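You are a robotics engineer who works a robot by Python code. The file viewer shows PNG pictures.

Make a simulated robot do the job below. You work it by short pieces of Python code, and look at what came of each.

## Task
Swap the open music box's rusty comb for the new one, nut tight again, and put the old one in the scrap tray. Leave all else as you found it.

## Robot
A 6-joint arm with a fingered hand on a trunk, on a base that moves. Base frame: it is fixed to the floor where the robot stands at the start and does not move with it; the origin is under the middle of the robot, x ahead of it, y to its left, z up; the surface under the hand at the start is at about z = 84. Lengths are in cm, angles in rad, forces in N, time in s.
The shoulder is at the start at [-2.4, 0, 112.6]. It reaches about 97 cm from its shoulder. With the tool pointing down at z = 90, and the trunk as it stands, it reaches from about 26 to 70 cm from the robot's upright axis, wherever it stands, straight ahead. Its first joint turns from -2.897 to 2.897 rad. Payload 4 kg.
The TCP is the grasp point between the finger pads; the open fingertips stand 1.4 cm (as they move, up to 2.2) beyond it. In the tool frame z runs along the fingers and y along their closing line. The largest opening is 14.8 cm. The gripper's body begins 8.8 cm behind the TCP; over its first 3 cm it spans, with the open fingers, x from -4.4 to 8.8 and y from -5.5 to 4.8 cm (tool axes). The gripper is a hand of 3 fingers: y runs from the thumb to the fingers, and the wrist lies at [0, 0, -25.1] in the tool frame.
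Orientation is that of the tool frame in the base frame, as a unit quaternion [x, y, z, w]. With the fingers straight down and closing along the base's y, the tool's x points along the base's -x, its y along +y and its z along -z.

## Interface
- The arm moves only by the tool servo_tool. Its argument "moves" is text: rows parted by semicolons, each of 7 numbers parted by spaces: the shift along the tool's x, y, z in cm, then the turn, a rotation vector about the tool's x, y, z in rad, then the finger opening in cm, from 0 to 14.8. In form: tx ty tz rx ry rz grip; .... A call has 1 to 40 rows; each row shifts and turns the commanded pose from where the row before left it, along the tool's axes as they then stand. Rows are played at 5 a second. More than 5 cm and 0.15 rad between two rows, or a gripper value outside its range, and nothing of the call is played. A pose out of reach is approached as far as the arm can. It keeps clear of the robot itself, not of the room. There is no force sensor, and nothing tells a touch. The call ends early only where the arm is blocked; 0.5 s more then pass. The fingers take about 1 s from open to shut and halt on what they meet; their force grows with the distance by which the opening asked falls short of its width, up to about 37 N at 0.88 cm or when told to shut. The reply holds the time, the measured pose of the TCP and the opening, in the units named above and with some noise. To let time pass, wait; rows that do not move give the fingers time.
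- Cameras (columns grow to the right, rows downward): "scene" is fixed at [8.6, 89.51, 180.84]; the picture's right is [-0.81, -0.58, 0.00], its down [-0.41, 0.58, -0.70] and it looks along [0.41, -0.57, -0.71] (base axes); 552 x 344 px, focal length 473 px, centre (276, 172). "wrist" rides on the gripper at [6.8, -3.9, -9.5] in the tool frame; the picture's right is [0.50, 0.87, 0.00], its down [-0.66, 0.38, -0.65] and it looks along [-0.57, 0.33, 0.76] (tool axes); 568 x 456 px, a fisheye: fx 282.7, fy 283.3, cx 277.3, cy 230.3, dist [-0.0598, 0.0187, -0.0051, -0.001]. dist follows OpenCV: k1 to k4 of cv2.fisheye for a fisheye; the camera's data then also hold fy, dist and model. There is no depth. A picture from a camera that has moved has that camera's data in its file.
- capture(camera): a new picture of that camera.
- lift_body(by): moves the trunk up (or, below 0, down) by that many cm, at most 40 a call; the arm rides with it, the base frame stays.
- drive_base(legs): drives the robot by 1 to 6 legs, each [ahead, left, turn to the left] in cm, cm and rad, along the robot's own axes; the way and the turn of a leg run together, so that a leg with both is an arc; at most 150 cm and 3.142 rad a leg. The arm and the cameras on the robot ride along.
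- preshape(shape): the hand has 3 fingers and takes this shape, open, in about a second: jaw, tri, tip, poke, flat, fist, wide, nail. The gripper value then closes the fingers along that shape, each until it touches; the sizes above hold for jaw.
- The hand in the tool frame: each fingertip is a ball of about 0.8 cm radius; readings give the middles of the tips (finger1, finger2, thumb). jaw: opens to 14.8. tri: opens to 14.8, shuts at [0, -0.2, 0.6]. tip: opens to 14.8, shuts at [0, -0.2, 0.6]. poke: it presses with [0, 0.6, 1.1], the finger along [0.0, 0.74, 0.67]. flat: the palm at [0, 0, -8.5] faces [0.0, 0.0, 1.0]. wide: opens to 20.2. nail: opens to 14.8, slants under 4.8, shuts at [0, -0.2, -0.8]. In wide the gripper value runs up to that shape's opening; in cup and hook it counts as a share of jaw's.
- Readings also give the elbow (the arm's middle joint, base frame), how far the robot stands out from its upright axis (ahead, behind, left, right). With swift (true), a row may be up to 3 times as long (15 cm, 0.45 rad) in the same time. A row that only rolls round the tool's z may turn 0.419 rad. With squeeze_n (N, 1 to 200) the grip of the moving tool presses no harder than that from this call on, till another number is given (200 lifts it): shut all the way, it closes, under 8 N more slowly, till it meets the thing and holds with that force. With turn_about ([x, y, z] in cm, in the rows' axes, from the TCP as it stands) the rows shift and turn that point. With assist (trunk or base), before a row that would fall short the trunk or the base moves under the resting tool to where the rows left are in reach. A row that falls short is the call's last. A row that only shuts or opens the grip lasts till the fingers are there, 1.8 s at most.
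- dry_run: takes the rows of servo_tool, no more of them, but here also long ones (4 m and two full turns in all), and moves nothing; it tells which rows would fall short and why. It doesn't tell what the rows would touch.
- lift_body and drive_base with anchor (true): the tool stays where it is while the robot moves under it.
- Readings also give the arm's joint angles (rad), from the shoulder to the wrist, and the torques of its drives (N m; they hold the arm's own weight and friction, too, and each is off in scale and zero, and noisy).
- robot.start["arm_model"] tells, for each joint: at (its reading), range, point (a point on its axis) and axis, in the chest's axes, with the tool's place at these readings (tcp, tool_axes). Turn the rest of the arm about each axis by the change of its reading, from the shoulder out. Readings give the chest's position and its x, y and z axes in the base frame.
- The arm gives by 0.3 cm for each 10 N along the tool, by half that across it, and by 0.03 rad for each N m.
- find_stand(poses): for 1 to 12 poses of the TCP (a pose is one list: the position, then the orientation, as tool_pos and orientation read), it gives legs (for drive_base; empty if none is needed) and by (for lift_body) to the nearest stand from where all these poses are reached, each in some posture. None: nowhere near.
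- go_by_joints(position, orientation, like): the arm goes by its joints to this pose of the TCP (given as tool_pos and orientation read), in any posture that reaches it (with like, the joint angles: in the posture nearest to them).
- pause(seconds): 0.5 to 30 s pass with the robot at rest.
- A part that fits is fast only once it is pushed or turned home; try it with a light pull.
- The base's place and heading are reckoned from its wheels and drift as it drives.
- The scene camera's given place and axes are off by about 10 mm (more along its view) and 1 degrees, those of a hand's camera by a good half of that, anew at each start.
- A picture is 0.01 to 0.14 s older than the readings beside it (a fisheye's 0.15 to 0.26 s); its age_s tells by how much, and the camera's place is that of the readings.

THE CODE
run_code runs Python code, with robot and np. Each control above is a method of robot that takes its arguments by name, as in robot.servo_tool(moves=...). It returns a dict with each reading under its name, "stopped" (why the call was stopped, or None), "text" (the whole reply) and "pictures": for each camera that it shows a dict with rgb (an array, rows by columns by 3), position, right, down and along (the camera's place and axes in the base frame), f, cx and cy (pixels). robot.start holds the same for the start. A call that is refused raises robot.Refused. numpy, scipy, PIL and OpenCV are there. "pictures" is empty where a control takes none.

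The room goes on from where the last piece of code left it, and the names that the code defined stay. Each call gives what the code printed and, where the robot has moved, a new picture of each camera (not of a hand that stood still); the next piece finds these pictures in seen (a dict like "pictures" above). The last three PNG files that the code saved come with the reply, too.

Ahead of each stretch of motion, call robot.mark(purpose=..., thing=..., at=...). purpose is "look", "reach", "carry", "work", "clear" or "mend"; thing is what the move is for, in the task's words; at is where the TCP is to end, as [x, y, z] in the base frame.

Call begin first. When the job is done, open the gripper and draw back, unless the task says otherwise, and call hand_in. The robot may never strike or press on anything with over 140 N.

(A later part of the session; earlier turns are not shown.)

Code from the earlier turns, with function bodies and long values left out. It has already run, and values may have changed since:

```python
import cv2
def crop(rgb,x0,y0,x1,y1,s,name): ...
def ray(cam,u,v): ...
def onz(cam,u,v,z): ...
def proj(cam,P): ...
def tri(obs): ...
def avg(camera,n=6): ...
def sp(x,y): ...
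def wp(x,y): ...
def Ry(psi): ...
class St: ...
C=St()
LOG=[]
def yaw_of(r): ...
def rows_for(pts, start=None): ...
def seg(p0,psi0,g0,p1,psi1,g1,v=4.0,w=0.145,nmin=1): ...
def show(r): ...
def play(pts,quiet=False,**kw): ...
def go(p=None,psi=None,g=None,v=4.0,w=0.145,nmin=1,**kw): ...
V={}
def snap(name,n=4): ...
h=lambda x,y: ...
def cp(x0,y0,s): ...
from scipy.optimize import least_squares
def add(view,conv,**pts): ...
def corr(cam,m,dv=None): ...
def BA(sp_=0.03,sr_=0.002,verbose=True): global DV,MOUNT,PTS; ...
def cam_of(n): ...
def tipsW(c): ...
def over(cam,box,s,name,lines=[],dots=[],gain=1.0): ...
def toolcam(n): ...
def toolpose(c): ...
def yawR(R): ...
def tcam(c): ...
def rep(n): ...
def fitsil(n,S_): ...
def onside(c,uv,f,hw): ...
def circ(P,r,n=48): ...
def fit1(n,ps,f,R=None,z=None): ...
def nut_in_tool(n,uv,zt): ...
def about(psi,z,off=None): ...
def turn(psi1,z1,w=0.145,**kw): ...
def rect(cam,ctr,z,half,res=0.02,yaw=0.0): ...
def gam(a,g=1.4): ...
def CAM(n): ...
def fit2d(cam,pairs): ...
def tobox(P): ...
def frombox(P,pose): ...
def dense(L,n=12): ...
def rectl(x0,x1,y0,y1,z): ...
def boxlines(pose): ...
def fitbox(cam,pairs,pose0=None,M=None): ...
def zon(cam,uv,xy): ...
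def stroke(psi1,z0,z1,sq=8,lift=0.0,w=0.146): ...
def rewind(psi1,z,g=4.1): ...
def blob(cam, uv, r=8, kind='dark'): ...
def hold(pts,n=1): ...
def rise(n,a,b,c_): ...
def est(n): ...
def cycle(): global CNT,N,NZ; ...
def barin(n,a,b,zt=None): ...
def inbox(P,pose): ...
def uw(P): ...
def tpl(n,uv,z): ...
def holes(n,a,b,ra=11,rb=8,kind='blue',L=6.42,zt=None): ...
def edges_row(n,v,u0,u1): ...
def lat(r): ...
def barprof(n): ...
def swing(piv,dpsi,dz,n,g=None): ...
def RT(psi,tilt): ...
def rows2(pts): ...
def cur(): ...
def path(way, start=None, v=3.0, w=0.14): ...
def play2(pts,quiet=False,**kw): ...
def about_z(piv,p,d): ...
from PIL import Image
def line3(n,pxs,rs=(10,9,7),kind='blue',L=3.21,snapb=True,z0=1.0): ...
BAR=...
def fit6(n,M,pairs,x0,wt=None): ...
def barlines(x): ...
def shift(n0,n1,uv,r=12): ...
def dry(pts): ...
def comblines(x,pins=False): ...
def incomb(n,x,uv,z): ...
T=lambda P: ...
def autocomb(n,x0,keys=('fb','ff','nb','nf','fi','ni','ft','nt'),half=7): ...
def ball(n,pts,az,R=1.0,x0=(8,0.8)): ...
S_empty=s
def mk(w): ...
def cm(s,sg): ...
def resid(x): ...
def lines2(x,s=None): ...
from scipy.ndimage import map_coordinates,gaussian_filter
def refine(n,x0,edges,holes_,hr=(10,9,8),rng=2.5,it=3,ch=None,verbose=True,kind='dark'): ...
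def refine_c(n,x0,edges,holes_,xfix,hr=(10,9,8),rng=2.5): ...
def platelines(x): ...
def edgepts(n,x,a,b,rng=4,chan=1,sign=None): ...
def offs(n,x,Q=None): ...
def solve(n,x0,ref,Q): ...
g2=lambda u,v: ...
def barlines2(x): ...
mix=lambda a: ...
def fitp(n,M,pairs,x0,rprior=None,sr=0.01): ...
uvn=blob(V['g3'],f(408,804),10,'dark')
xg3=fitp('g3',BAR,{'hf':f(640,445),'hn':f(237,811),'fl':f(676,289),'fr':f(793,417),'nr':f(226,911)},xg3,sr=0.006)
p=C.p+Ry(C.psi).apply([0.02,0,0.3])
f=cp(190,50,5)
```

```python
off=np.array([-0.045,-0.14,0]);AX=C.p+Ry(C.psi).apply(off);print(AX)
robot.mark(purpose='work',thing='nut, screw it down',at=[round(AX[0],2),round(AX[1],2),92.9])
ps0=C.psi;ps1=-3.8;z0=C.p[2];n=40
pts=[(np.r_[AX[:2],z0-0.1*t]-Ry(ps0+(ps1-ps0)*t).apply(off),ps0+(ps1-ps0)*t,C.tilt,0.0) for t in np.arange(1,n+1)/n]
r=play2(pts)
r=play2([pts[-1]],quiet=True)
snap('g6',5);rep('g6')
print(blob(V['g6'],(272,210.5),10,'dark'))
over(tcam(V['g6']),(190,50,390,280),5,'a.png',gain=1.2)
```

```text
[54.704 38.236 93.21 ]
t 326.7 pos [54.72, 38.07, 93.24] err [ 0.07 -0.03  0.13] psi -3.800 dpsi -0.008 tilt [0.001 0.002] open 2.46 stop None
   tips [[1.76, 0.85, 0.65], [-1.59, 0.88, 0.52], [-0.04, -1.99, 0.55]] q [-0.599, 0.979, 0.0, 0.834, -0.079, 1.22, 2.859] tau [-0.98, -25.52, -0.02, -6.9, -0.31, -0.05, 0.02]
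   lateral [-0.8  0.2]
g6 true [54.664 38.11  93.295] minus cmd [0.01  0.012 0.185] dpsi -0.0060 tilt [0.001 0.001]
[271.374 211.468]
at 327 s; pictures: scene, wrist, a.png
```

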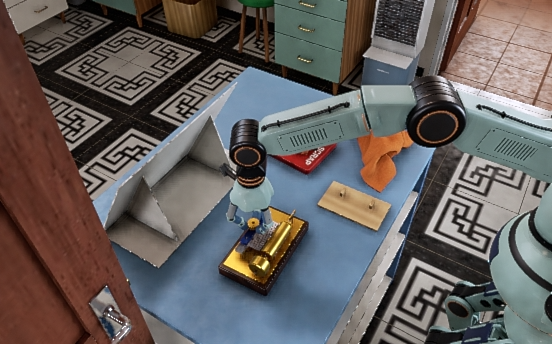

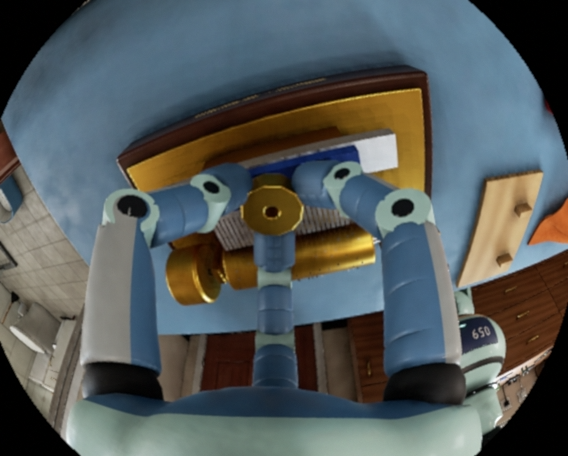

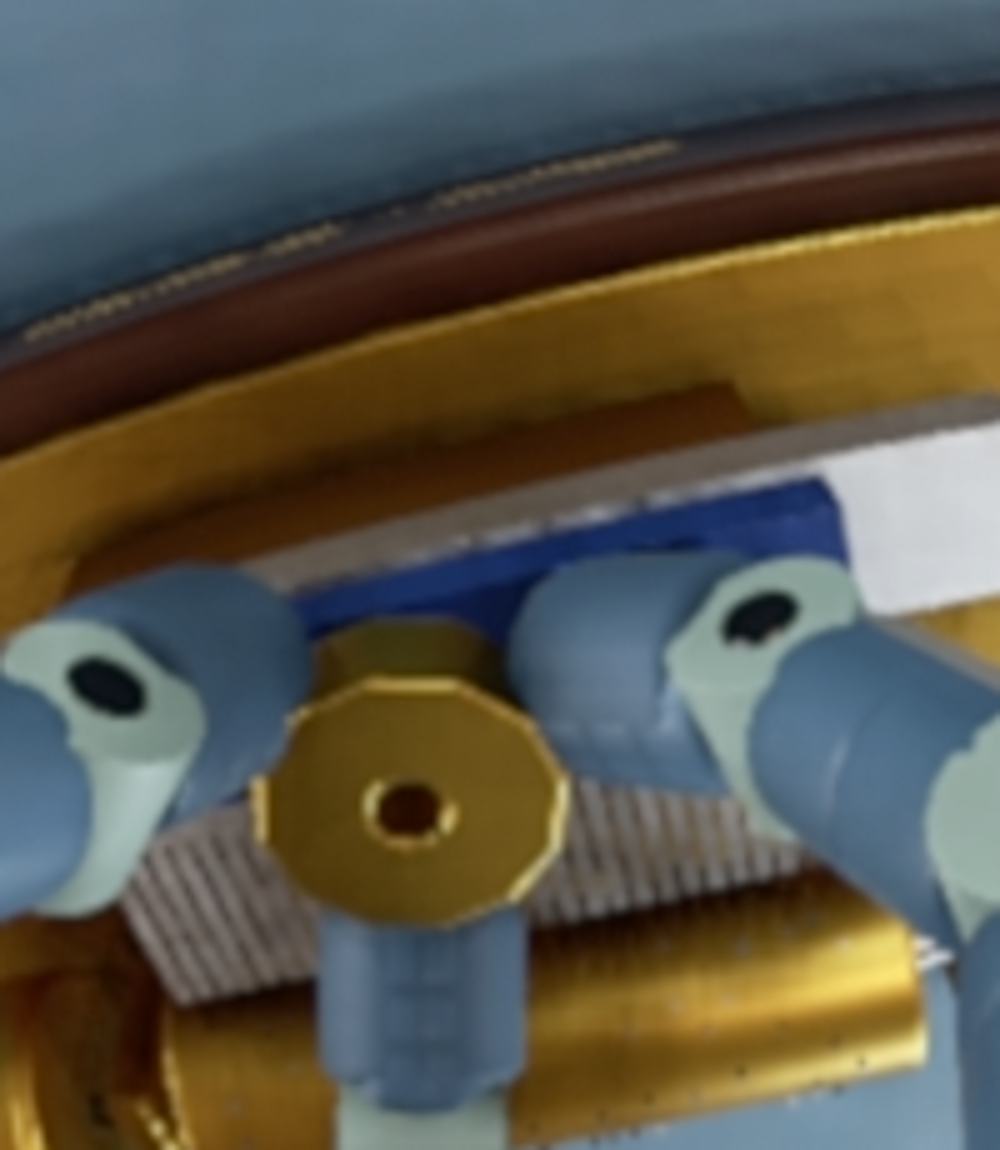

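```python
NTOP=92.72;CNT2=1
def phase(n):
    # centre and 12-gon phase of the nut's top face, in the tool frame
    uv=blob(V[n],(275,210),12,'dark');uv=blob(V[n],uv,9,'dark');z=0.6;o=tpl(n,uv,z);tc=tcam(V[n])
    im=V[n]['rgb'].astype(float);g=gaussian_filter(im[...,0]-im[...,2],0.5);lum=gaussian_filter(im[...,0],0.5)
    th=np.arange(0,360,2)*np.pi/180;rr=np.arange(1.2,1.65,0.01);R=[]
    for a in th:
        P=o+np.c_[rr*np.cos(a),rr*np.sin(a),0*rr];u=proj(tc,P);pr=map_coordinates(lum,[u[:,1],u[:,0]],order=3)
        R.append(rr[np.argmin(np.gradient(pr))])
    R=np.array(R);A=np.c_[np.ones_like(th),np.cos(th),np.sin(th),np.cos(2*th),np.sin(2*th),np.cos(12*th),np.sin(12*th)];w=np.ones(len(th))
    for k in range(6):
        c=np.linalg.lstsq(A*w[:,None],R*w,rcond=None)[0];w=1/(1+((R-A@c)/0.025)**2)
    return uv,o,np.degrees(np.arctan2(c[6],c[5]))/12,np.hypot(c[5],c[6]),c[0]
def ph(n):
    uv,o,a,m,r0=phase(n);print(n,'px',uv.round(1),'xy',o[:2].round(2),'corner at %.1f deg (amp %.3f) r %.3f'%(a,m,r0));return a
def roll(p,ps0,ps1,g,w):
    n=int(np.ceil(abs(ps1-ps0)/w));return [(p,ps0+(ps1-ps0)*t,C.tilt,g) for t in np.arange(1,n+1)/n]
def back(ps=1.95):
    p=np.r_[AX[:2],NTOP+0.55]
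    pts=[(C.p.copy(),C.psi,C.tilt,4.1),(p,C.psi+0.1,C.tilt,4.1)]+roll(p,C.psi+0.1,ps,4.1,0.41)
    play2(pts,quiet=True)
def turn(ps1,sq=8,w=0.33):
    global CNT2
    CNT2+=1;p=C.p.copy()
    play2([(p,C.psi,C.tilt,0.0)],quiet=True,squeeze_n=sq);snap('ta%d'%CNT2,2);ph('ta%d'%CNT2)
    p=p+[0,0,-0.08]
    r=play2([(p,C.psi-0.12,C.tilt,0.0)]+roll(p,C.psi-0.12,ps1,0.0,w));snap('tb%d'%CNT2,2);snap('tb%d'%CNT2,3);ph('tb%d'%CNT2)
    return r
for n in ('g3','g4','g5','g6'): ph(n)
back();r=turn(-3.8);NTOP-=0.095
over(tcam(V['tb2']),(190,130,370,290),5,'a.png',gain=1.2)
over(tcam(V['ta2']),(190,130,370,290),5,'b.png',gain=1.2)
```

```text
g3 px [270.8 210.5] xy [-0.08 -0.14] corner at -12.2 deg (amp 0.017) r 1.410
g4 px [271.1 209.9] xy [-0.05 -0.15] corner at -12.4 deg (amp 0.015) r 1.416
g5 px [271.2 210.9] xy [-0.1  -0.12] corner at -12.5 deg (amp 0.016) r 1.415
g6 px [271.4 211.4] xy [-0.12 -0.09] corner at -12.8 deg (amp 0.021) r 1.419
ta2 px [274.3 211.9] xy [-0.08  0.03] corner at -13.6 deg (amp 0.017) r 1.405
t 336.8 pos [54.94, 38.26, 93.24] err [0.24 0.02 0.05] psi -3.800 dpsi -0.010 tilt [-0.001  0.003] open 2.26 stop None
   tips [[1.7, 0.92, 0.65], [-1.72, 0.99, 0.55], [-0.05, -1.73, 0.65]] q [-0.599, 0.988, 0.0, 0.817, -0.077, 1.229, 2.859] tau [-1.87, -25.6, -0.28, -7.01, 0.08, 0.03, 0.06]
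   lateral [ 0.4 -1. ]
tb2 px [274.5 213.1] xy [-0.13  0.07] corner at 14.6 deg (amp 0.014) r 1.409
at 337 s; pictures: scene, wrist, a.png, b.png
```

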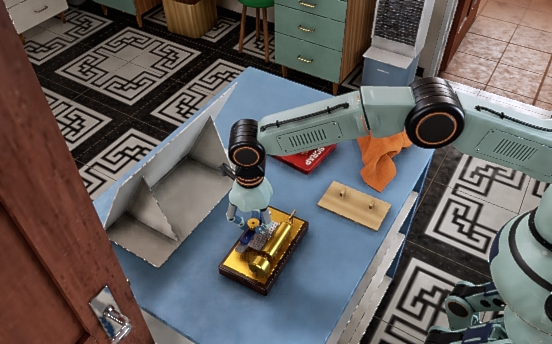

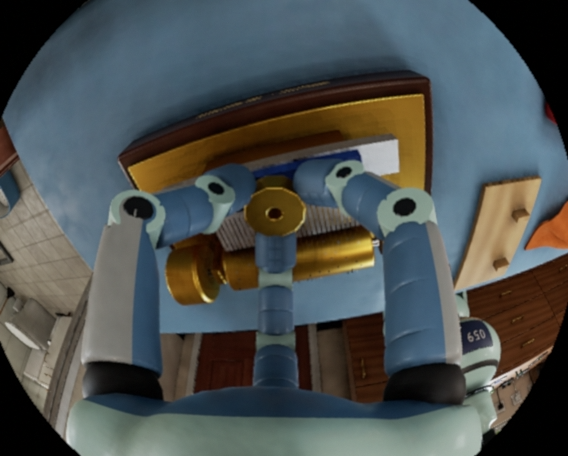

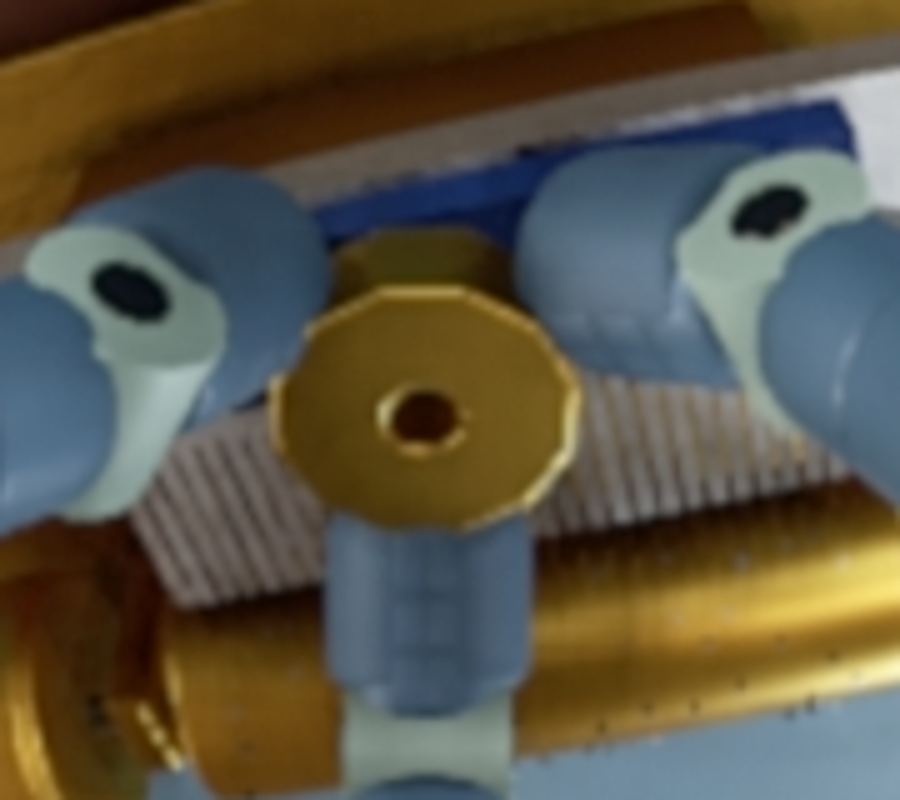

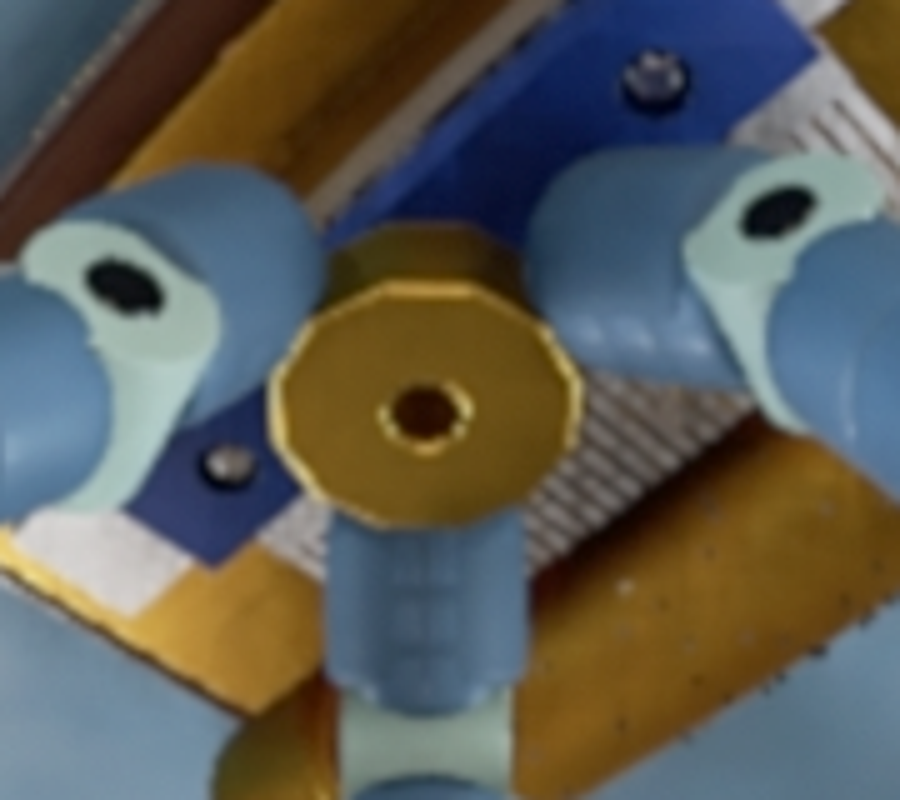

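```python
def pinpx(n,uv,r):
    # centre of the dark ring of a pin's hole in the blue bar
    im=V[n]['rgb'].astype(np.float32);u,v=uv
    for it in range(5):
        x0,y0=int(round(u))-r-2,int(round(v))-r-2
        P=cv2.resize(im[y0:y0+2*r+5,x0:x0+2*r+5],None,fx=6,fy=6,interpolation=cv2.INTER_CUBIC)
        X,Y=np.meshgrid(x0+(np.arange(P.shape[1])+.5)/6-.5,y0+(np.arange(P.shape[0])+.5)/6-.5);d=np.hypot(X-u,Y-v)
        f_=P[...,2]-P[...,0];bg=np.median(f_[(d>r-1.2)&(d<r)]);w=np.clip((0.7*bg-f_)/(0.3*bg),0,1)*(d<r)
        u,v=(w*X).sum()/w.sum(),(w*Y).sum()/w.sum()
    return np.array([u,v])
def height(n,far=(320,145),near=(234,222)):
    a=pinpx(n,far,10);b=pinpx(n,near,7);cz=tcam(V[n])['position'][2]
    z=cz+(3-cz)*6.42/np.linalg.norm(tpl(n,a,3)-tpl(n,b,3));m=(tpl(n,a,z)+tpl(n,b,z))/2
    uv=phase(n)[0];o,d=ray(tcam(V[n]),*uv);t=((m[:2]-o[:2])@d[:2])/(d[:2]@d[:2]);P=o+d*t
    print(n,a.round(1),b.round(1),'axis',m.round(3),'nut',P.round(3),'nut top above bar %.3f'%(z-P[2]));return z-P[2]
height('g4',(318,143),(233,219));height('g5',(319,143),(233,220));height('ta2',(320.5,145.5),(235.3,222.7))
height('w20') if False else None
```

```text
g4 [318.1 142.9] [234.  218.7] axis [-0.135 -0.067  3.051] nut [-0.149 -0.092  0.752] nut top above bar 2.299
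g5 [318.2 144.3] [232.8 220.9] axis [-0.118 -0.114  2.798] nut [-0.113 -0.106  0.627] nut top above bar 2.171
ta2 [320.7 146.4] [235.2 222.8] axis [-0.136  0.039  2.746] nut [-0.124  0.061  0.673] nut top above bar 2.073
at 337 s; pictures: none, as the robot has not moved
```

```python
for k in range(2):
    back();r=turn(-3.8);NTOP-=0.095
    height('ta%d'%CNT2,(320.7,147),(235,224))
over(tcam(V['tb%d'%CNT2]),(100,50,450,320),3,'a.png',gain=1.2)
over(tcam(V['ta%d'%CNT2]),(190,110,370,270),5,'b.png',gain=1.2)
```

```text
ta3 px [275.4 210.4] xy [0.02 0.03] corner at -13.9 deg (amp 0.015) r 1.393
t 346.8 pos [54.85, 38.31, 93.31] err [0.15 0.07 0.22] psi -3.800 dpsi -0.008 tilt [0.003 0.003] open 2.08 stop None
   tips [[1.65, 0.87, 0.51], [-1.58, 1.02, 0.63], [-0.02, -1.79, 0.62]] q [-0.599, 0.984, 0.0, 0.826, -0.077, 1.22, 2.857] tau [-0.01, -25.04, -0.01, -6.07, -0.61, 0.55, 0.09]
   lateral [0.5 2.6]
tb3 px [276.6 212.3] xy [-0.04  0.13] corner at 11.3 deg (amp 0.020) r 1.401
ta3 [321.5 146.1] [235.7 222.4] axis [-0.099  0.06   2.751] nut [-0.082  0.091  0.761] nut top above bar 1.990
ta4 px [274.1 210.5] xy [-0.01 -0.01] corner at 11.5 deg (amp 0.017) r 1.406
t 357.3 pos [54.8, 38.19, 93.13] err [ 0.1  -0.05  0.13] psi -3.800 dpsi -0.008 tilt [-0.002  0.001] open 2.36 stop None
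   tips [[1.72, 0.85, 0.6], [-1.67, 0.93, 0.6], [0.07, -1.79, 0.55]] q [-0.6, 0.988, 0.0, 0.82, -0.077, 1.227, 2.857] tau [-1.6, -27.45, -0.21, -7.98, -0.16, -0.01, 0.0]
   lateral [-0.3 -0.2]
tb4 px [274.8 210.7] xy [-0.    0.02] corner at 7.9 deg (amp 0.017) r 1.403
ta4 [321.2 146.5] [234.6 223.8] axis [-0.076  0.001  2.577] nut [-0.067  0.017  0.686] nut top above bar 1.891
at 357 s; pictures: scene, wrist, a.png, b.png
```

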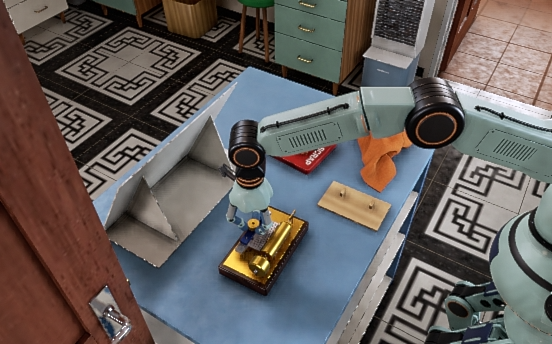

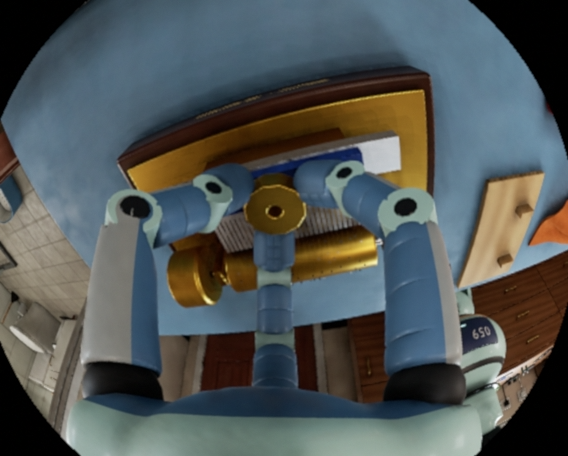

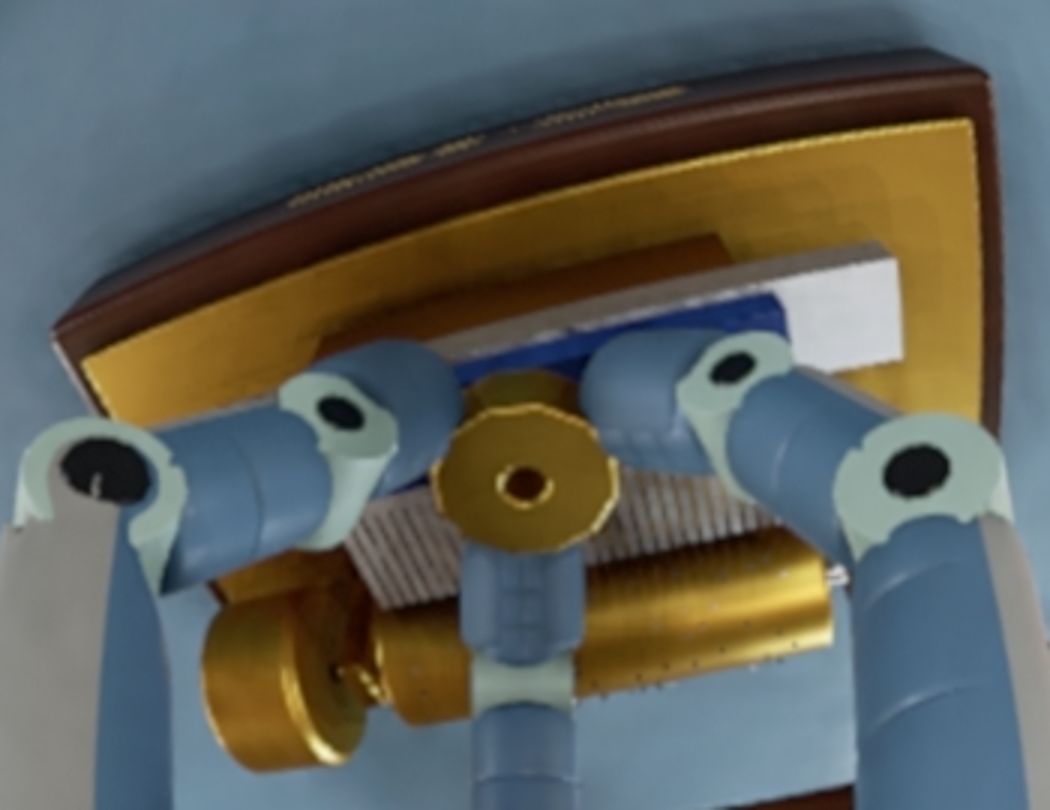

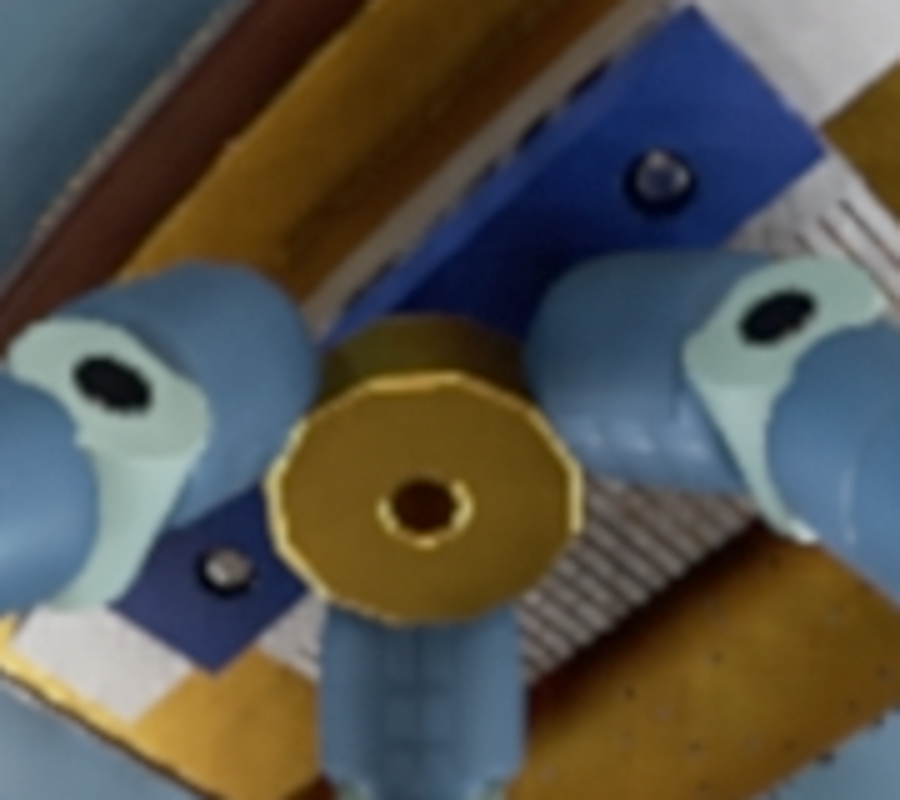

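```python
back(1.97);r=turn(-3.8,w=0.29);NTOP-=0.095
height('ta%d'%CNT2,(322,148),(234,224))
over(tcam(V['tb%d'%CNT2]),(100,50,450,320),3,'a.png',gain=1.2)
for n in ['w%d'%i for i in range(2,14)]: print(n,V[n]['cmd'] if 'cmd' in V[n] else None)
for i,(p,ps,g,r_) in enumerate(LOG[:22]): print(i,r_['clock'],round(ps,2),g,r_['opening'],r_['joint torques'][6],r_['tool_pos'])
```

```text
ta5 px [273.8 211.4] xy [-0.06 -0.  ] corner at 9.1 deg (amp 0.015) r 1.407
t 368.6 pos [54.78, 38.24, 93.02] err [0.08 0.   0.11] psi -3.800 dpsi -0.016 tilt [0.001 0.004] open 2.28 stop None
   tips [[1.61, 1.0, 0.65], [-1.61, 0.94, 0.58], [0.02, -1.88, 0.58]] q [-0.599, 0.986, 0.0, 0.829, -0.077, 1.216, 2.866] tau [-1.65, -27.85, -0.31, -8.79, -0.09, -0.66, 0.1]
   lateral [-2.3 -1.9]
tb5 px [273.5 212. ] xy [-0.1  0. ] corner at 7.9 deg (amp 0.017) r 1.410
ta5 [322.  148.7] [233.3 225.1] axis [-0.094 -0.01   2.432] nut [-0.082  0.012  0.632] nut top above bar 1.800
w2 (array([ 52.,  30., 102.]), np.float64(-1.1), np.float64(14.8))
w3 (array([54.3, 37.5, 99.5]), np.float64(-2.4), np.float64(11.0))
w4 (array([54.5, 38.1, 96.5]), np.float64(-3.75), np.float64(7.0))
w5 (array([54.63, 38.22, 92.82]), np.float64(-3.85), np.float64(4.4))
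w6 (array([54.68, 38.27, 92.82]), np.float64(-3.85), 0.0)
w7 (array([54.513, 38.414, 92.9  ]), np.float64(-3.55), 0.0)
w8 (array([54.58, 38.52, 93.25]), np.float64(-3.83), np.float64(4.0))
w9 (array([54.65, 38.33, 93.  ]), np.float64(-3.83), 0.0)
w10 (array([54.532, 38.399, 92.8  ]), np.float64(-2.8), 0.0)
w11 (array([54.407, 38.21 , 92.85 ]), np.float64(-0.8999999999999999), 0.0)
w12 (array([55.031, 38.187, 92.98 ]), np.float64(1.9700000000000002), 0.0)
w13 (array([55.031, 38.187, 93.28 ]), np.float64(1.9700000000000002), np.float64(0.0))
0 1.9 -0.5 14.8 14.78 0.0 [44.06, 9.99, 104.07]
1 3.9 -1.1 14.8 14.78 0.03 [52.06, 30.16, 102.15]
2 6.2 -2.4 11.0 10.69 -0.03 [54.37, 37.51, 99.53]
3 8.7 -3.75 7.0 6.91 0.02 [54.67, 38.16, 96.48]
4 9.9 -3.85 4.4 4.25 -0.06 [54.65, 38.2, 92.82]
5 11.8 -3.85 0.0 2.29 0.1 [54.64, 38.51, 92.65]
6 13.1 -3.55 0.0 2.29 -0.07 [54.48, 38.53, 92.83]
7 14.6 -3.55 4.0 4.34 0.01 [54.56, 38.55, 92.52]
8 15.5 -3.83 4.0 4.14 -0.01 [54.63, 38.57, 93.12]
9 17.6 -3.83 0.0 2.39 0.1 [54.79, 38.35, 92.94]
10 19.9 -2.8 0.0 2.39 0.03 [54.7, 38.28, 92.95]
11 23.2 -0.9 0.0 2.4 -0.04 [54.55, 38.17, 92.86]
12 27.7 1.97 0.0 2.35 -0.01 [55.02, 38.31, 93.06]
13 28.6 1.97 0.0 2.29 0.0 [55.07, 38.4, 93.11]
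14 33.1 -3.85 4.1 4.14 -0.05 [54.65, 38.15, 93.23]
15 34.8 -3.85 0.0 2.37 -0.03 [54.75, 38.29, 93.15]
16 43.3 1.97 0.0 2.49 -0.03 [54.75, 38.24, 93.19]
17 44.0 1.97 0.0 2.33 0.06 [54.78, 38.23, 93.23]
18 48.5 -3.85 4.1 4.08 -0.07 [54.87, 38.25, 93.1]
19 50.2 -3.85 0.0 2.16 0.04 [54.86, 38.26, 93.1]
20 59.2 1.97 0.0 2.31 0.07 [54.85, 38.26, 93.12]
21 59.8 1.97 0.0 2.3 0.01 [54.88, 38.39, 93.25]
at 369 s; pictures: scene, wrist, a.png
```

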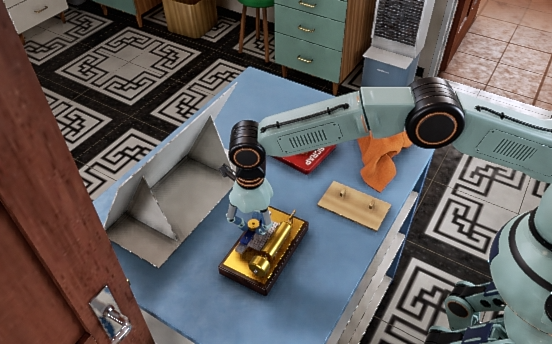

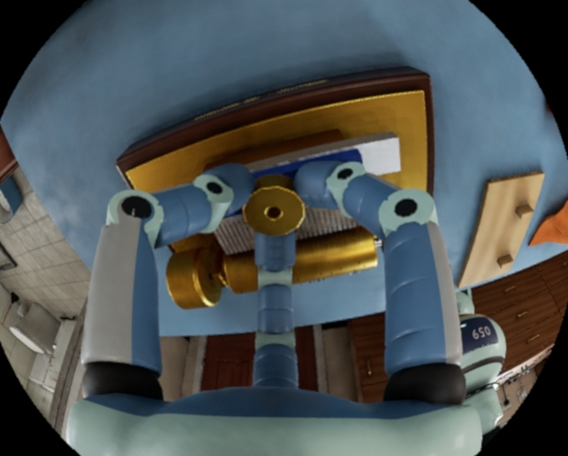

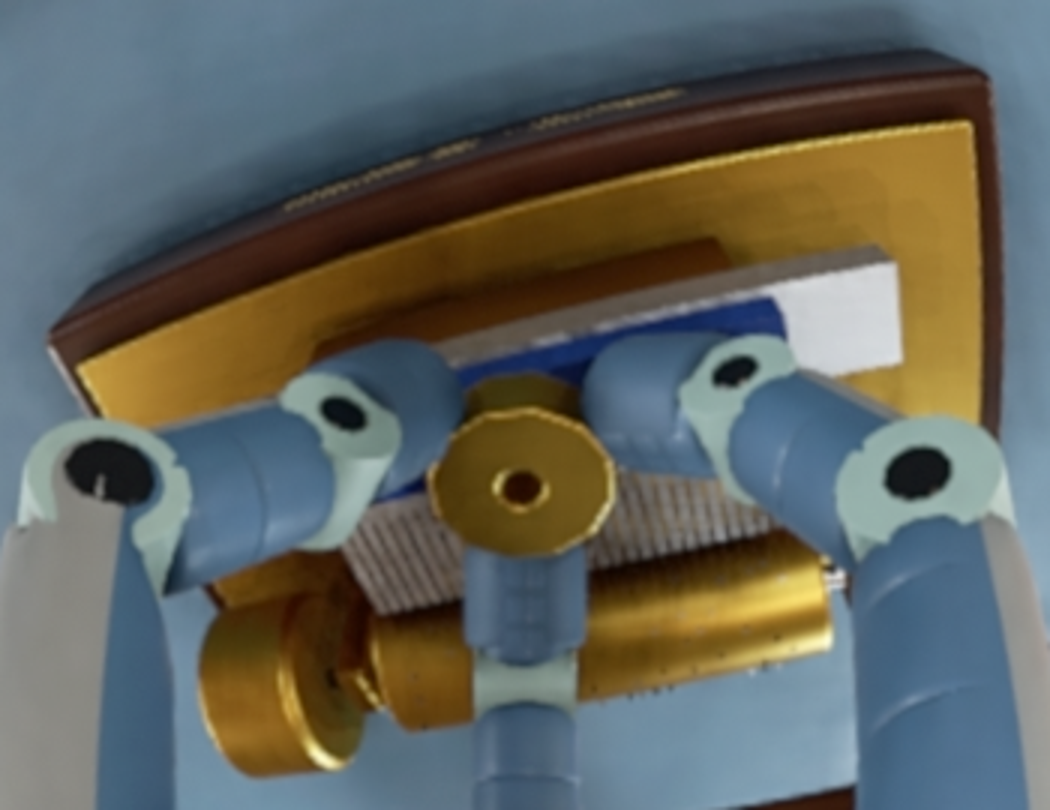

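```python
ims=[]
for n in ('w12','w13','w16','w17','ta4','ta5'):
    ims.append(cv2.resize(gam(V[n]['rgb'],1.3)[110:270,200:360],None,fx=3,fy=3,interpolation=cv2.INTER_CUBIC));print(n,V[n]['cmd'])
Image.fromarray(np.vstack([np.hstack(ims[:3]),np.hstack(ims[3:])])).save('a.png')
for n in ('w5','w6','w7','w8','w9','w10','w11','w12'):
    try: a=ph(n);print('   psi',round(yawR(toolpose(V[n])[1]),3),'base phase',round((np.degrees(yawR(toolpose(V[n])[1]))-a)%30,1))
    except Exception as e: print(n,e)
for n in ('tb4','ta5','tb5'):
    a=ph(n);print('   base phase',round((np.degrees(yawR(toolpose(V[n])[1]))-a)%30,1))
```

```text
w12 (array([55.031, 38.187, 92.98 ]), np.float64(1.9700000000000002), 0.0)
w13 (array([55.031, 38.187, 93.28 ]), np.float64(1.9700000000000002), np.float64(0.0))
w16 (array([54.79 , 38.351, 93.5  ]), np.float64(1.9699999999999998), np.float64(0.0))
w17 (array([54.776, 38.409, 93.2  ]), np.float64(-3.85), np.float64(4.1))
ta4 (array([54.704, 38.236, 93.08 ]), np.float64(1.9499999999999997), 0.0)
ta5 (array([54.704, 38.236, 92.985]), np.float64(1.9699999999999998), 0.0)
w5 px [273.4 210.9] xy [-0.05 -0.03] corner at 12.4 deg (amp 0.018) r 1.428
   psi 2.435 base phase 7.1
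w6 px [278.1 211.5] xy [0.03 0.17] corner at -14.9 deg (amp 0.018) r 1.447
   psi 2.437 base phase 4.5
w7 px [277.6 213.1] xy [-0.06  0.19] corner at -4.2 deg (amp 0.020) r 1.440
   psi 2.729 base phase 10.5
w8 px [279.3 204.7] xy [0.38 0.02] corner at -1.7 deg (amp 0.019) r 1.375
   psi 2.45 base phase 22.1
w9 px [277.2 212.1] xy [-0.02  0.15] corner at -2.8 deg (amp 0.018) r 1.422
   psi 2.453 base phase 23.3
w10 px [277.3 213. ] xy [-0.06  0.18] corner at -1.9 deg (amp 0.021) r 1.420
   psi -2.803 base phase 21.3
w11 px [276.7 216.7] xy [-0.26  0.26] corner at 6.6 deg (amp 0.019) r 1.347
   psi -0.896 base phase 2.1
w12 px [277.4 215.4] xy [-0.18  0.25] corner at 6.6 deg (amp 0.016) r 1.415
   psi 1.973 base phase 16.5
tb4 px [274.8 210.7] xy [-0.    0.02] corner at 7.9 deg (amp 0.017) r 1.403
   base phase 14.0
ta5 px [273.8 211.4] xy [-0.06 -0.  ] corner at 9.1 deg (amp 0.015) r 1.407
   base phase 13.3
tb5 px [273.5 212. ] xy [-0.1  0. ] corner at 7.9 deg (amp 0.017) r 1.410
   base phase 13.6
at 369 s; pictures: a.png
```

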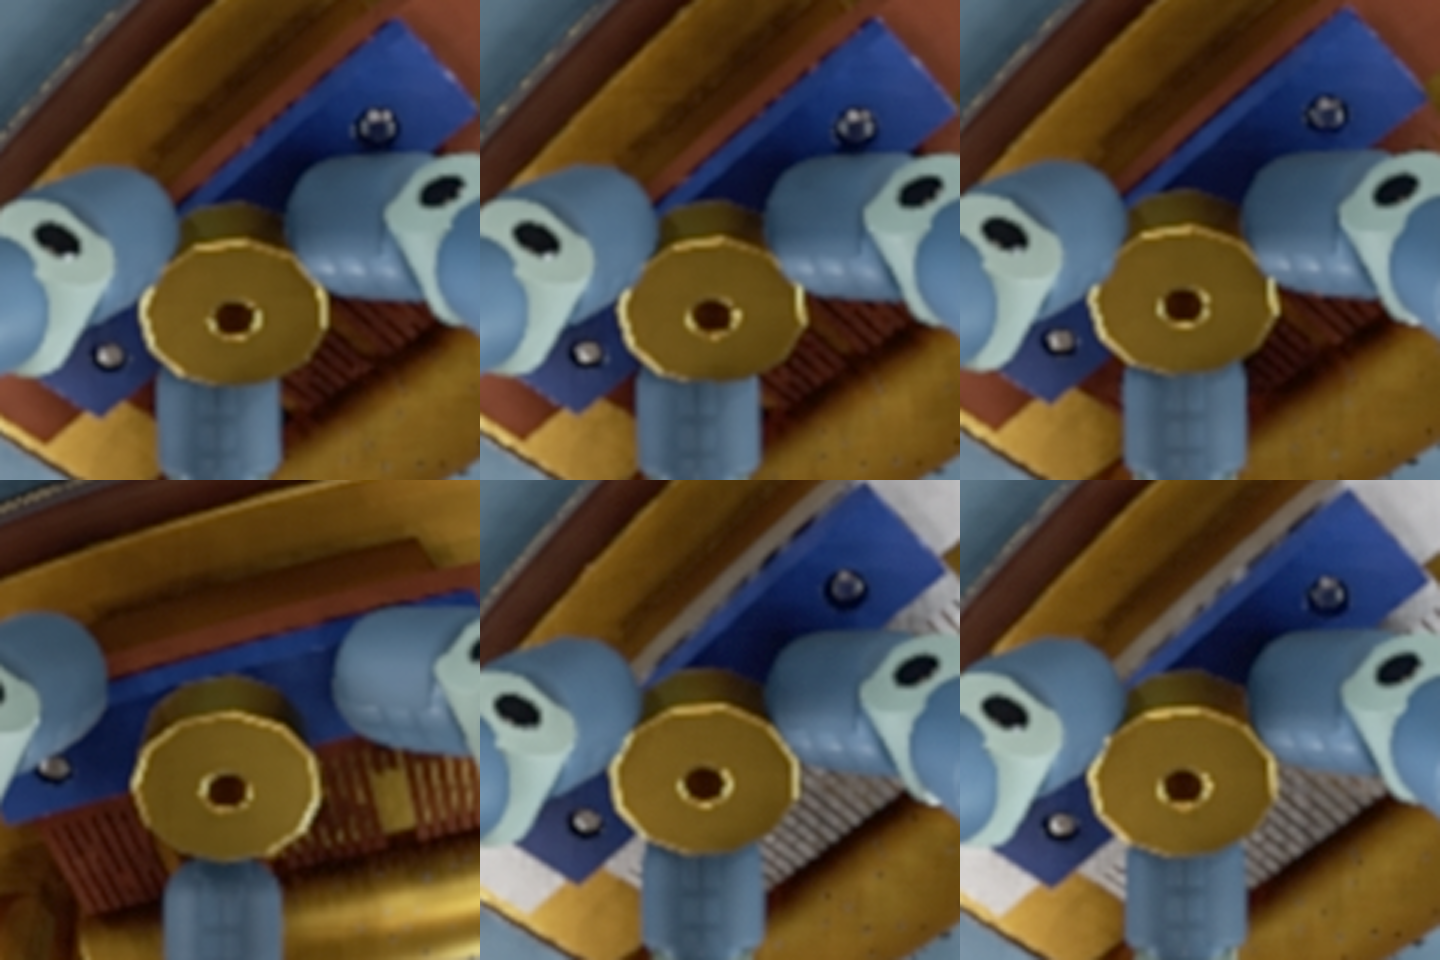

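```python
height('w12',(325.5,152),(236.5,228));height('w13',(325,152),(236,227.5));height('w16',(322,148),(233.5,223.5))
for n in ('w19','w21','w22','w23','w24','e6'):
    if n in V and 'cmd' in V[n]: print(n,V[n]['cmd'])
```

```text
w12 [324.8 153.8] [236.  228.3] axis [-0.237  0.237  2.433] nut [-0.216  0.274  0.657] nut top above bar 1.777
w13 [324.4 153.8] [235.2 227.3] axis [-0.264  0.219  2.512] nut [-0.242  0.257  0.729] nut top above bar 1.783
w16 [321.5 147.5] [233.  223.6] axis [-0.082 -0.039  2.521] nut [-0.062 -0.002  0.623] nut top above bar 1.898
w19 (array([54.734, 38.391, 93.58 ]), np.float64(1.9700000000000002), np.float64(0.0))
w21 (array([54.694, 38.351, 93.45 ]), np.float64(1.9699999999999998), 0.0)
w22 (array([54.694, 38.351, 93.75 ]), np.float64(1.9699999999999998), np.float64(0.0))
w23 (array([54.718, 38.395, 93.5  ]), np.float64(-3.85), np.float64(4.1))
w24 (array([54.854, 38.251, 93.8  ]), np.float64(1.9700000000000002), np.float64(0.0))
e6 (array([50.748, 37.621, 93.25 ]), np.float64(-1.442), np.float64(0.0))
at 369 s; pictures: none, as the robot has not moved
```

```python
NTOP=92.3
def boxyaw(n):
    # heading of the box from its brass plate's back and end edges, in the base frame
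    c=CAM(n);g=gaussian_filter(c['rgb'][...,0].astype(float),0.6);out=[]
    pose=np.array([54.85,38.27,0.143])
    for a,b,nn in [((2.48,-9.5),(2.48,9.5),(1,0)),((-8.2,-10.1),(2,-10.1),(0,-1)),((-8.2,10.1),(2,10.1),(0,1)),((-8.6,-9.5),(-8.6,9.5),(-1,0))]:
        for q in np.linspace(a,b,40):
            s_=np.arange(-0.6,0.6,0.02);P=frombox(np.c_[q[0]+nn[0]*s_,q[1]+nn[1]*s_,86.85+0*s_],pose);u=proj(c,P)
            if u.min()<2 or u[:,0].max()>565 or u[:,1].max()>453: continue
            rgb=np.array([map_coordinates(c['rgb'][...,k].astype(float),[u[:,1],u[:,0]],order=1) for k in range(3)])
            d=-np.gradient(gaussian_filter(rgb[1],1.0));j=d.argmax()
            if 8<j<len(s_)-9 and rgb[0,j-8]>1.8*rgb[2,j-8] and rgb[1,j-8]>55 and rgb[1,j+8]<0.6*rgb[1,j-8] and rgb[0,j+8]>rgb[2,j+8]: out.append((*q,*nn,s_[j]))
    o=np.array(out);A=np.c_[o[:,2],o[:,3],-o[:,1]*o[:,2]+o[:,0]*o[:,3],np.ones(len(o))]
    s=least_squares(lambda x:np.r_[A@x-o[:,4],0.3*x[3],0.1*x[0],0.1*x[1]],np.zeros(4),loss='soft_l1',f_scale=0.03);return 0.143+s.x[2],len(o)
def state(n,r):
    snap(n,2);snap(n,4);a=ph(n);y=yawR(toolpose(V[n])[1])
    print('   psi %.2f q7 torque %.2f  box yaw %.3f (%d)  nut phase %.1f'%(C.psi,r['joint torques'][6],*boxyaw(n),(np.degrees(y)-a)%30),'lat',lat(r).round(1),'q2',r['joint torques'][1]);return a
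print(boxyaw('ta5'),boxyaw('tb5'),boxyaw('tb2'),boxyaw('g3'))
back(1.56)
robot.mark(purpose='work',thing='nut, tighten it',at=C.p.round(2).tolist())
r=play2([(C.p.copy(),C.psi,C.tilt,0.0)]*3,squeeze_n=25,quiet=True);a0=state('h0',r)
r=play2(hold(roll(C.p.copy(),C.psi,C.psi-0.8,0.0,0.16)),quiet=True);a1=state('h1',r)
over(tcam(V['h1']),(100,20,450,320),3,'a.png',gain=1.2)
```

```text
(np.float64(0.14061440555732513), 92) (np.float64(0.13808225585502473), 71) (np.float64(0.11821163048077885), 68) (np.float64(0.14027572284763898), 86)
h0 px [275.5 213.1] xy [-0.1   0.11] corner at -14.9 deg (amp 0.013) r 1.445
   psi 1.56 q7 torque -0.06  box yaw 0.139 (52)  nut phase 13.5 lat [1.7 1.7] q2 -26.04
h1 px [276.  212.1] xy [-0.04  0.1 ] corner at 9.2 deg (amp 0.014) r 1.427
   psi 0.76 q7 torque -0.04  box yaw 0.086 (42)  nut phase 3.5 lat [3.2 1.6] q2 -26.42
at 376 s; pictures: scene, wrist, a.png
```

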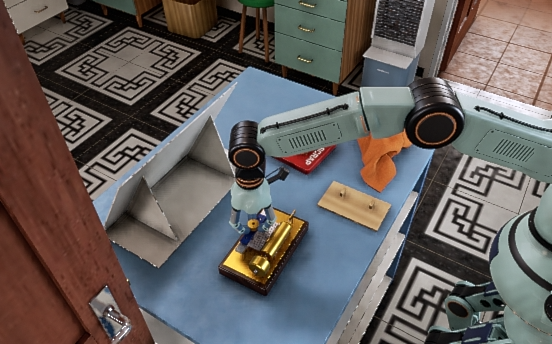

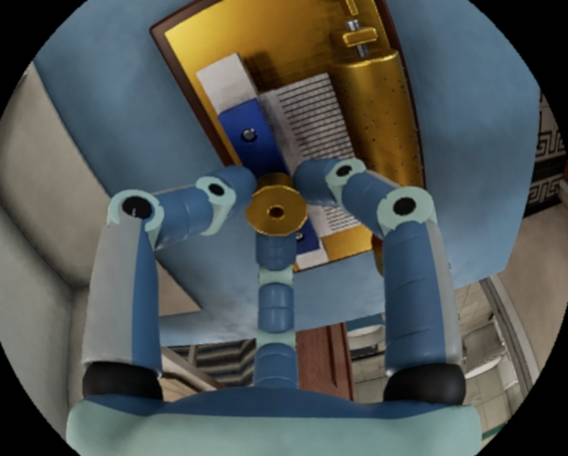

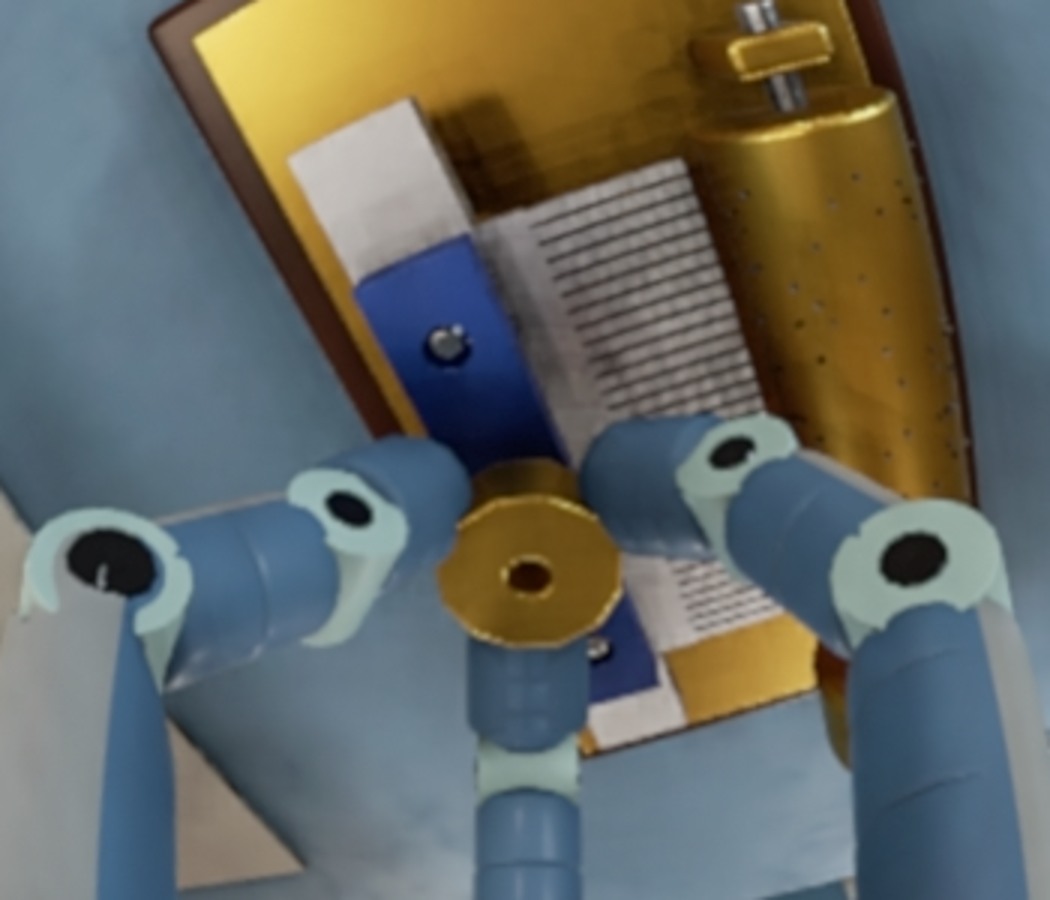

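```python
def baryaw(n,far,near):
    c=CAM(n);a=pinpx(n,far,10);b=pinpx(n,near,6);A=onz(c,*a,90.6);B=onz(c,*b,90.6);print(n,a.round(1),b.round(1),((A+B)/2).round(2),'len %.2f yaw %.3f'%(np.linalg.norm(A-B),np.arctan2(*(B-A)[[1,0]])-np.pi/2))
baryaw('ta5',(322,148),(234,224));baryaw('h1',(249,134.5),(299,236))
c=CAM('h1');f=cp(100,20,3)
P=[onz(c,*f(*q),89.85) for q in [(289,158),(411,98),(682,158),(686,723)]];print([inbox(q,[54.85,38.27,0.14]).round(2) for q in P])
s=avg('scene',8)
a=gam(s['rgb'])[190:300,210:320];b=gam(S_empty['rgb'])[190:300,210:320]
im=np.hstack([a,b,np.dstack([a[...,0],b[...,1],b[...,2]])]);Image.fromarray(im).resize((1650,550),Image.BICUBIC).save('a.png')
print(LOG[-1][3]['fingertips'],LOG[-1][3]['joint torques'],LOG[-1][3]['joint angles'])
```

```text
ta5 [322.  148.7] [233.3 225. ] [54.73 38.3  90.6 ] len 6.41 yaw 0.140
h1 [248.5 135.3] [298.4 234.2] [54.78 38.26 90.6 ] len 6.31 yaw 0.096
[array([ 0.59, -6.84, 89.85]), array([-1.41, -6.75, 89.85]), array([-4.51, -4.27, 89.85]), array([-0.61,  6.79, 89.85])]
[[1.71, 0.82, 0.6], [-1.53, 0.88, 0.5], [0.02, -1.73, 0.53]] [-1.05, -26.42, -0.08, -6.93, -0.06, 0.97, -0.04] [-0.599, 0.99, 0.0, 0.826, -0.079, 1.215, -1.693]
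at 376 s; pictures: a.png
```

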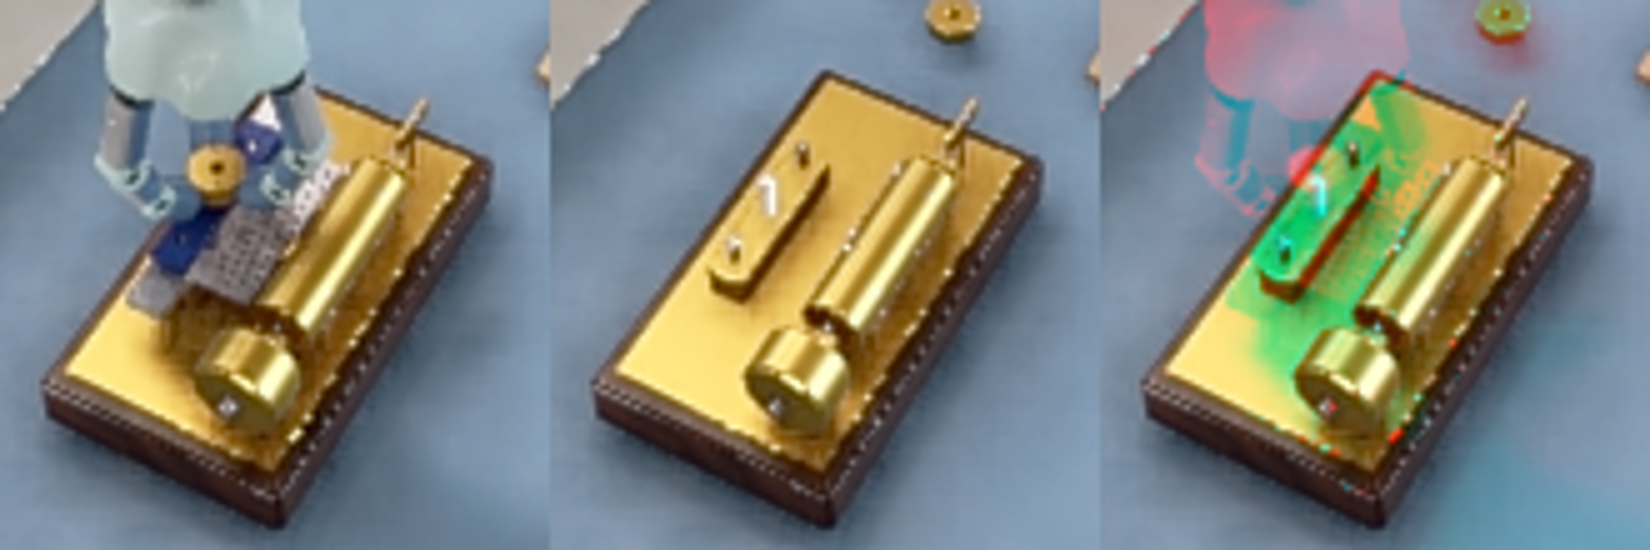

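```python
def boxshift():
    s=avg('scene',4);out=[]
    a=S_empty['rgb'].astype(np.float32).mean(2);b=s['rgb'].astype(np.float32).mean(2)
    for u,v in [(222,267),(265,291),(305,224)]:
        r=6;S=6
        A=cv2.resize(a[v-r:v+r,u-r:u+r],None,fx=S,fy=S,interpolation=cv2.INTER_CUBIC);B=cv2.resize(b[v-r-8:v+r+8,u-r-8:u+r+8],None,fx=S,fy=S,interpolation=cv2.INTER_CUBIC)
        m=cv2.matchTemplate(B,A,cv2.TM_CCOEFF_NORMED);_,mx,_,loc=cv2.minMaxLoc(m);out.append((np.array(loc)/S-8).round(1).tolist())
    return out
def state(n,r):
    snap(n,2);snap(n,4);a=ph(n);y=yawR(toolpose(V[n])[1])
    print('   psi %.2f dpsi %.3f q7 torque %.2f  nut phase %.1f'%(C.psi,(y-C.psi+np.pi)%(2*np.pi)-np.pi,r['joint torques'][6],(np.degrees(y)-a)%30),'lat',lat(r).round(1),'q2',r['joint torques'][1],'box',boxshift(),'tips',r['fingertips']);return a
r=play2(hold(roll(C.p.copy(),C.psi,C.psi-0.7,0.0,0.18),2),quiet=True);a2=state('h2',r)
over(tcam(V['h2']),(100,20,450,320),3,'a.png',gain=1.2)
```

```text
h2 px [276.4 212.2] xy [-0.04  0.12] corner at 12.2 deg (amp 0.018) r 1.414
   psi 0.06 dpsi -0.013 q7 torque 0.00  nut phase 20.5 lat [ 4.  -0.4] q2 -26.6 box [[0.0, 0.0], [0.0, 0.0], [0.0, 0.0]] tips [[1.71, 0.92, 0.46], [-1.53, 0.88, 0.5], [0.02, -1.73, 0.53]]
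at 377 s; pictures: scene, wrist, a.png
```

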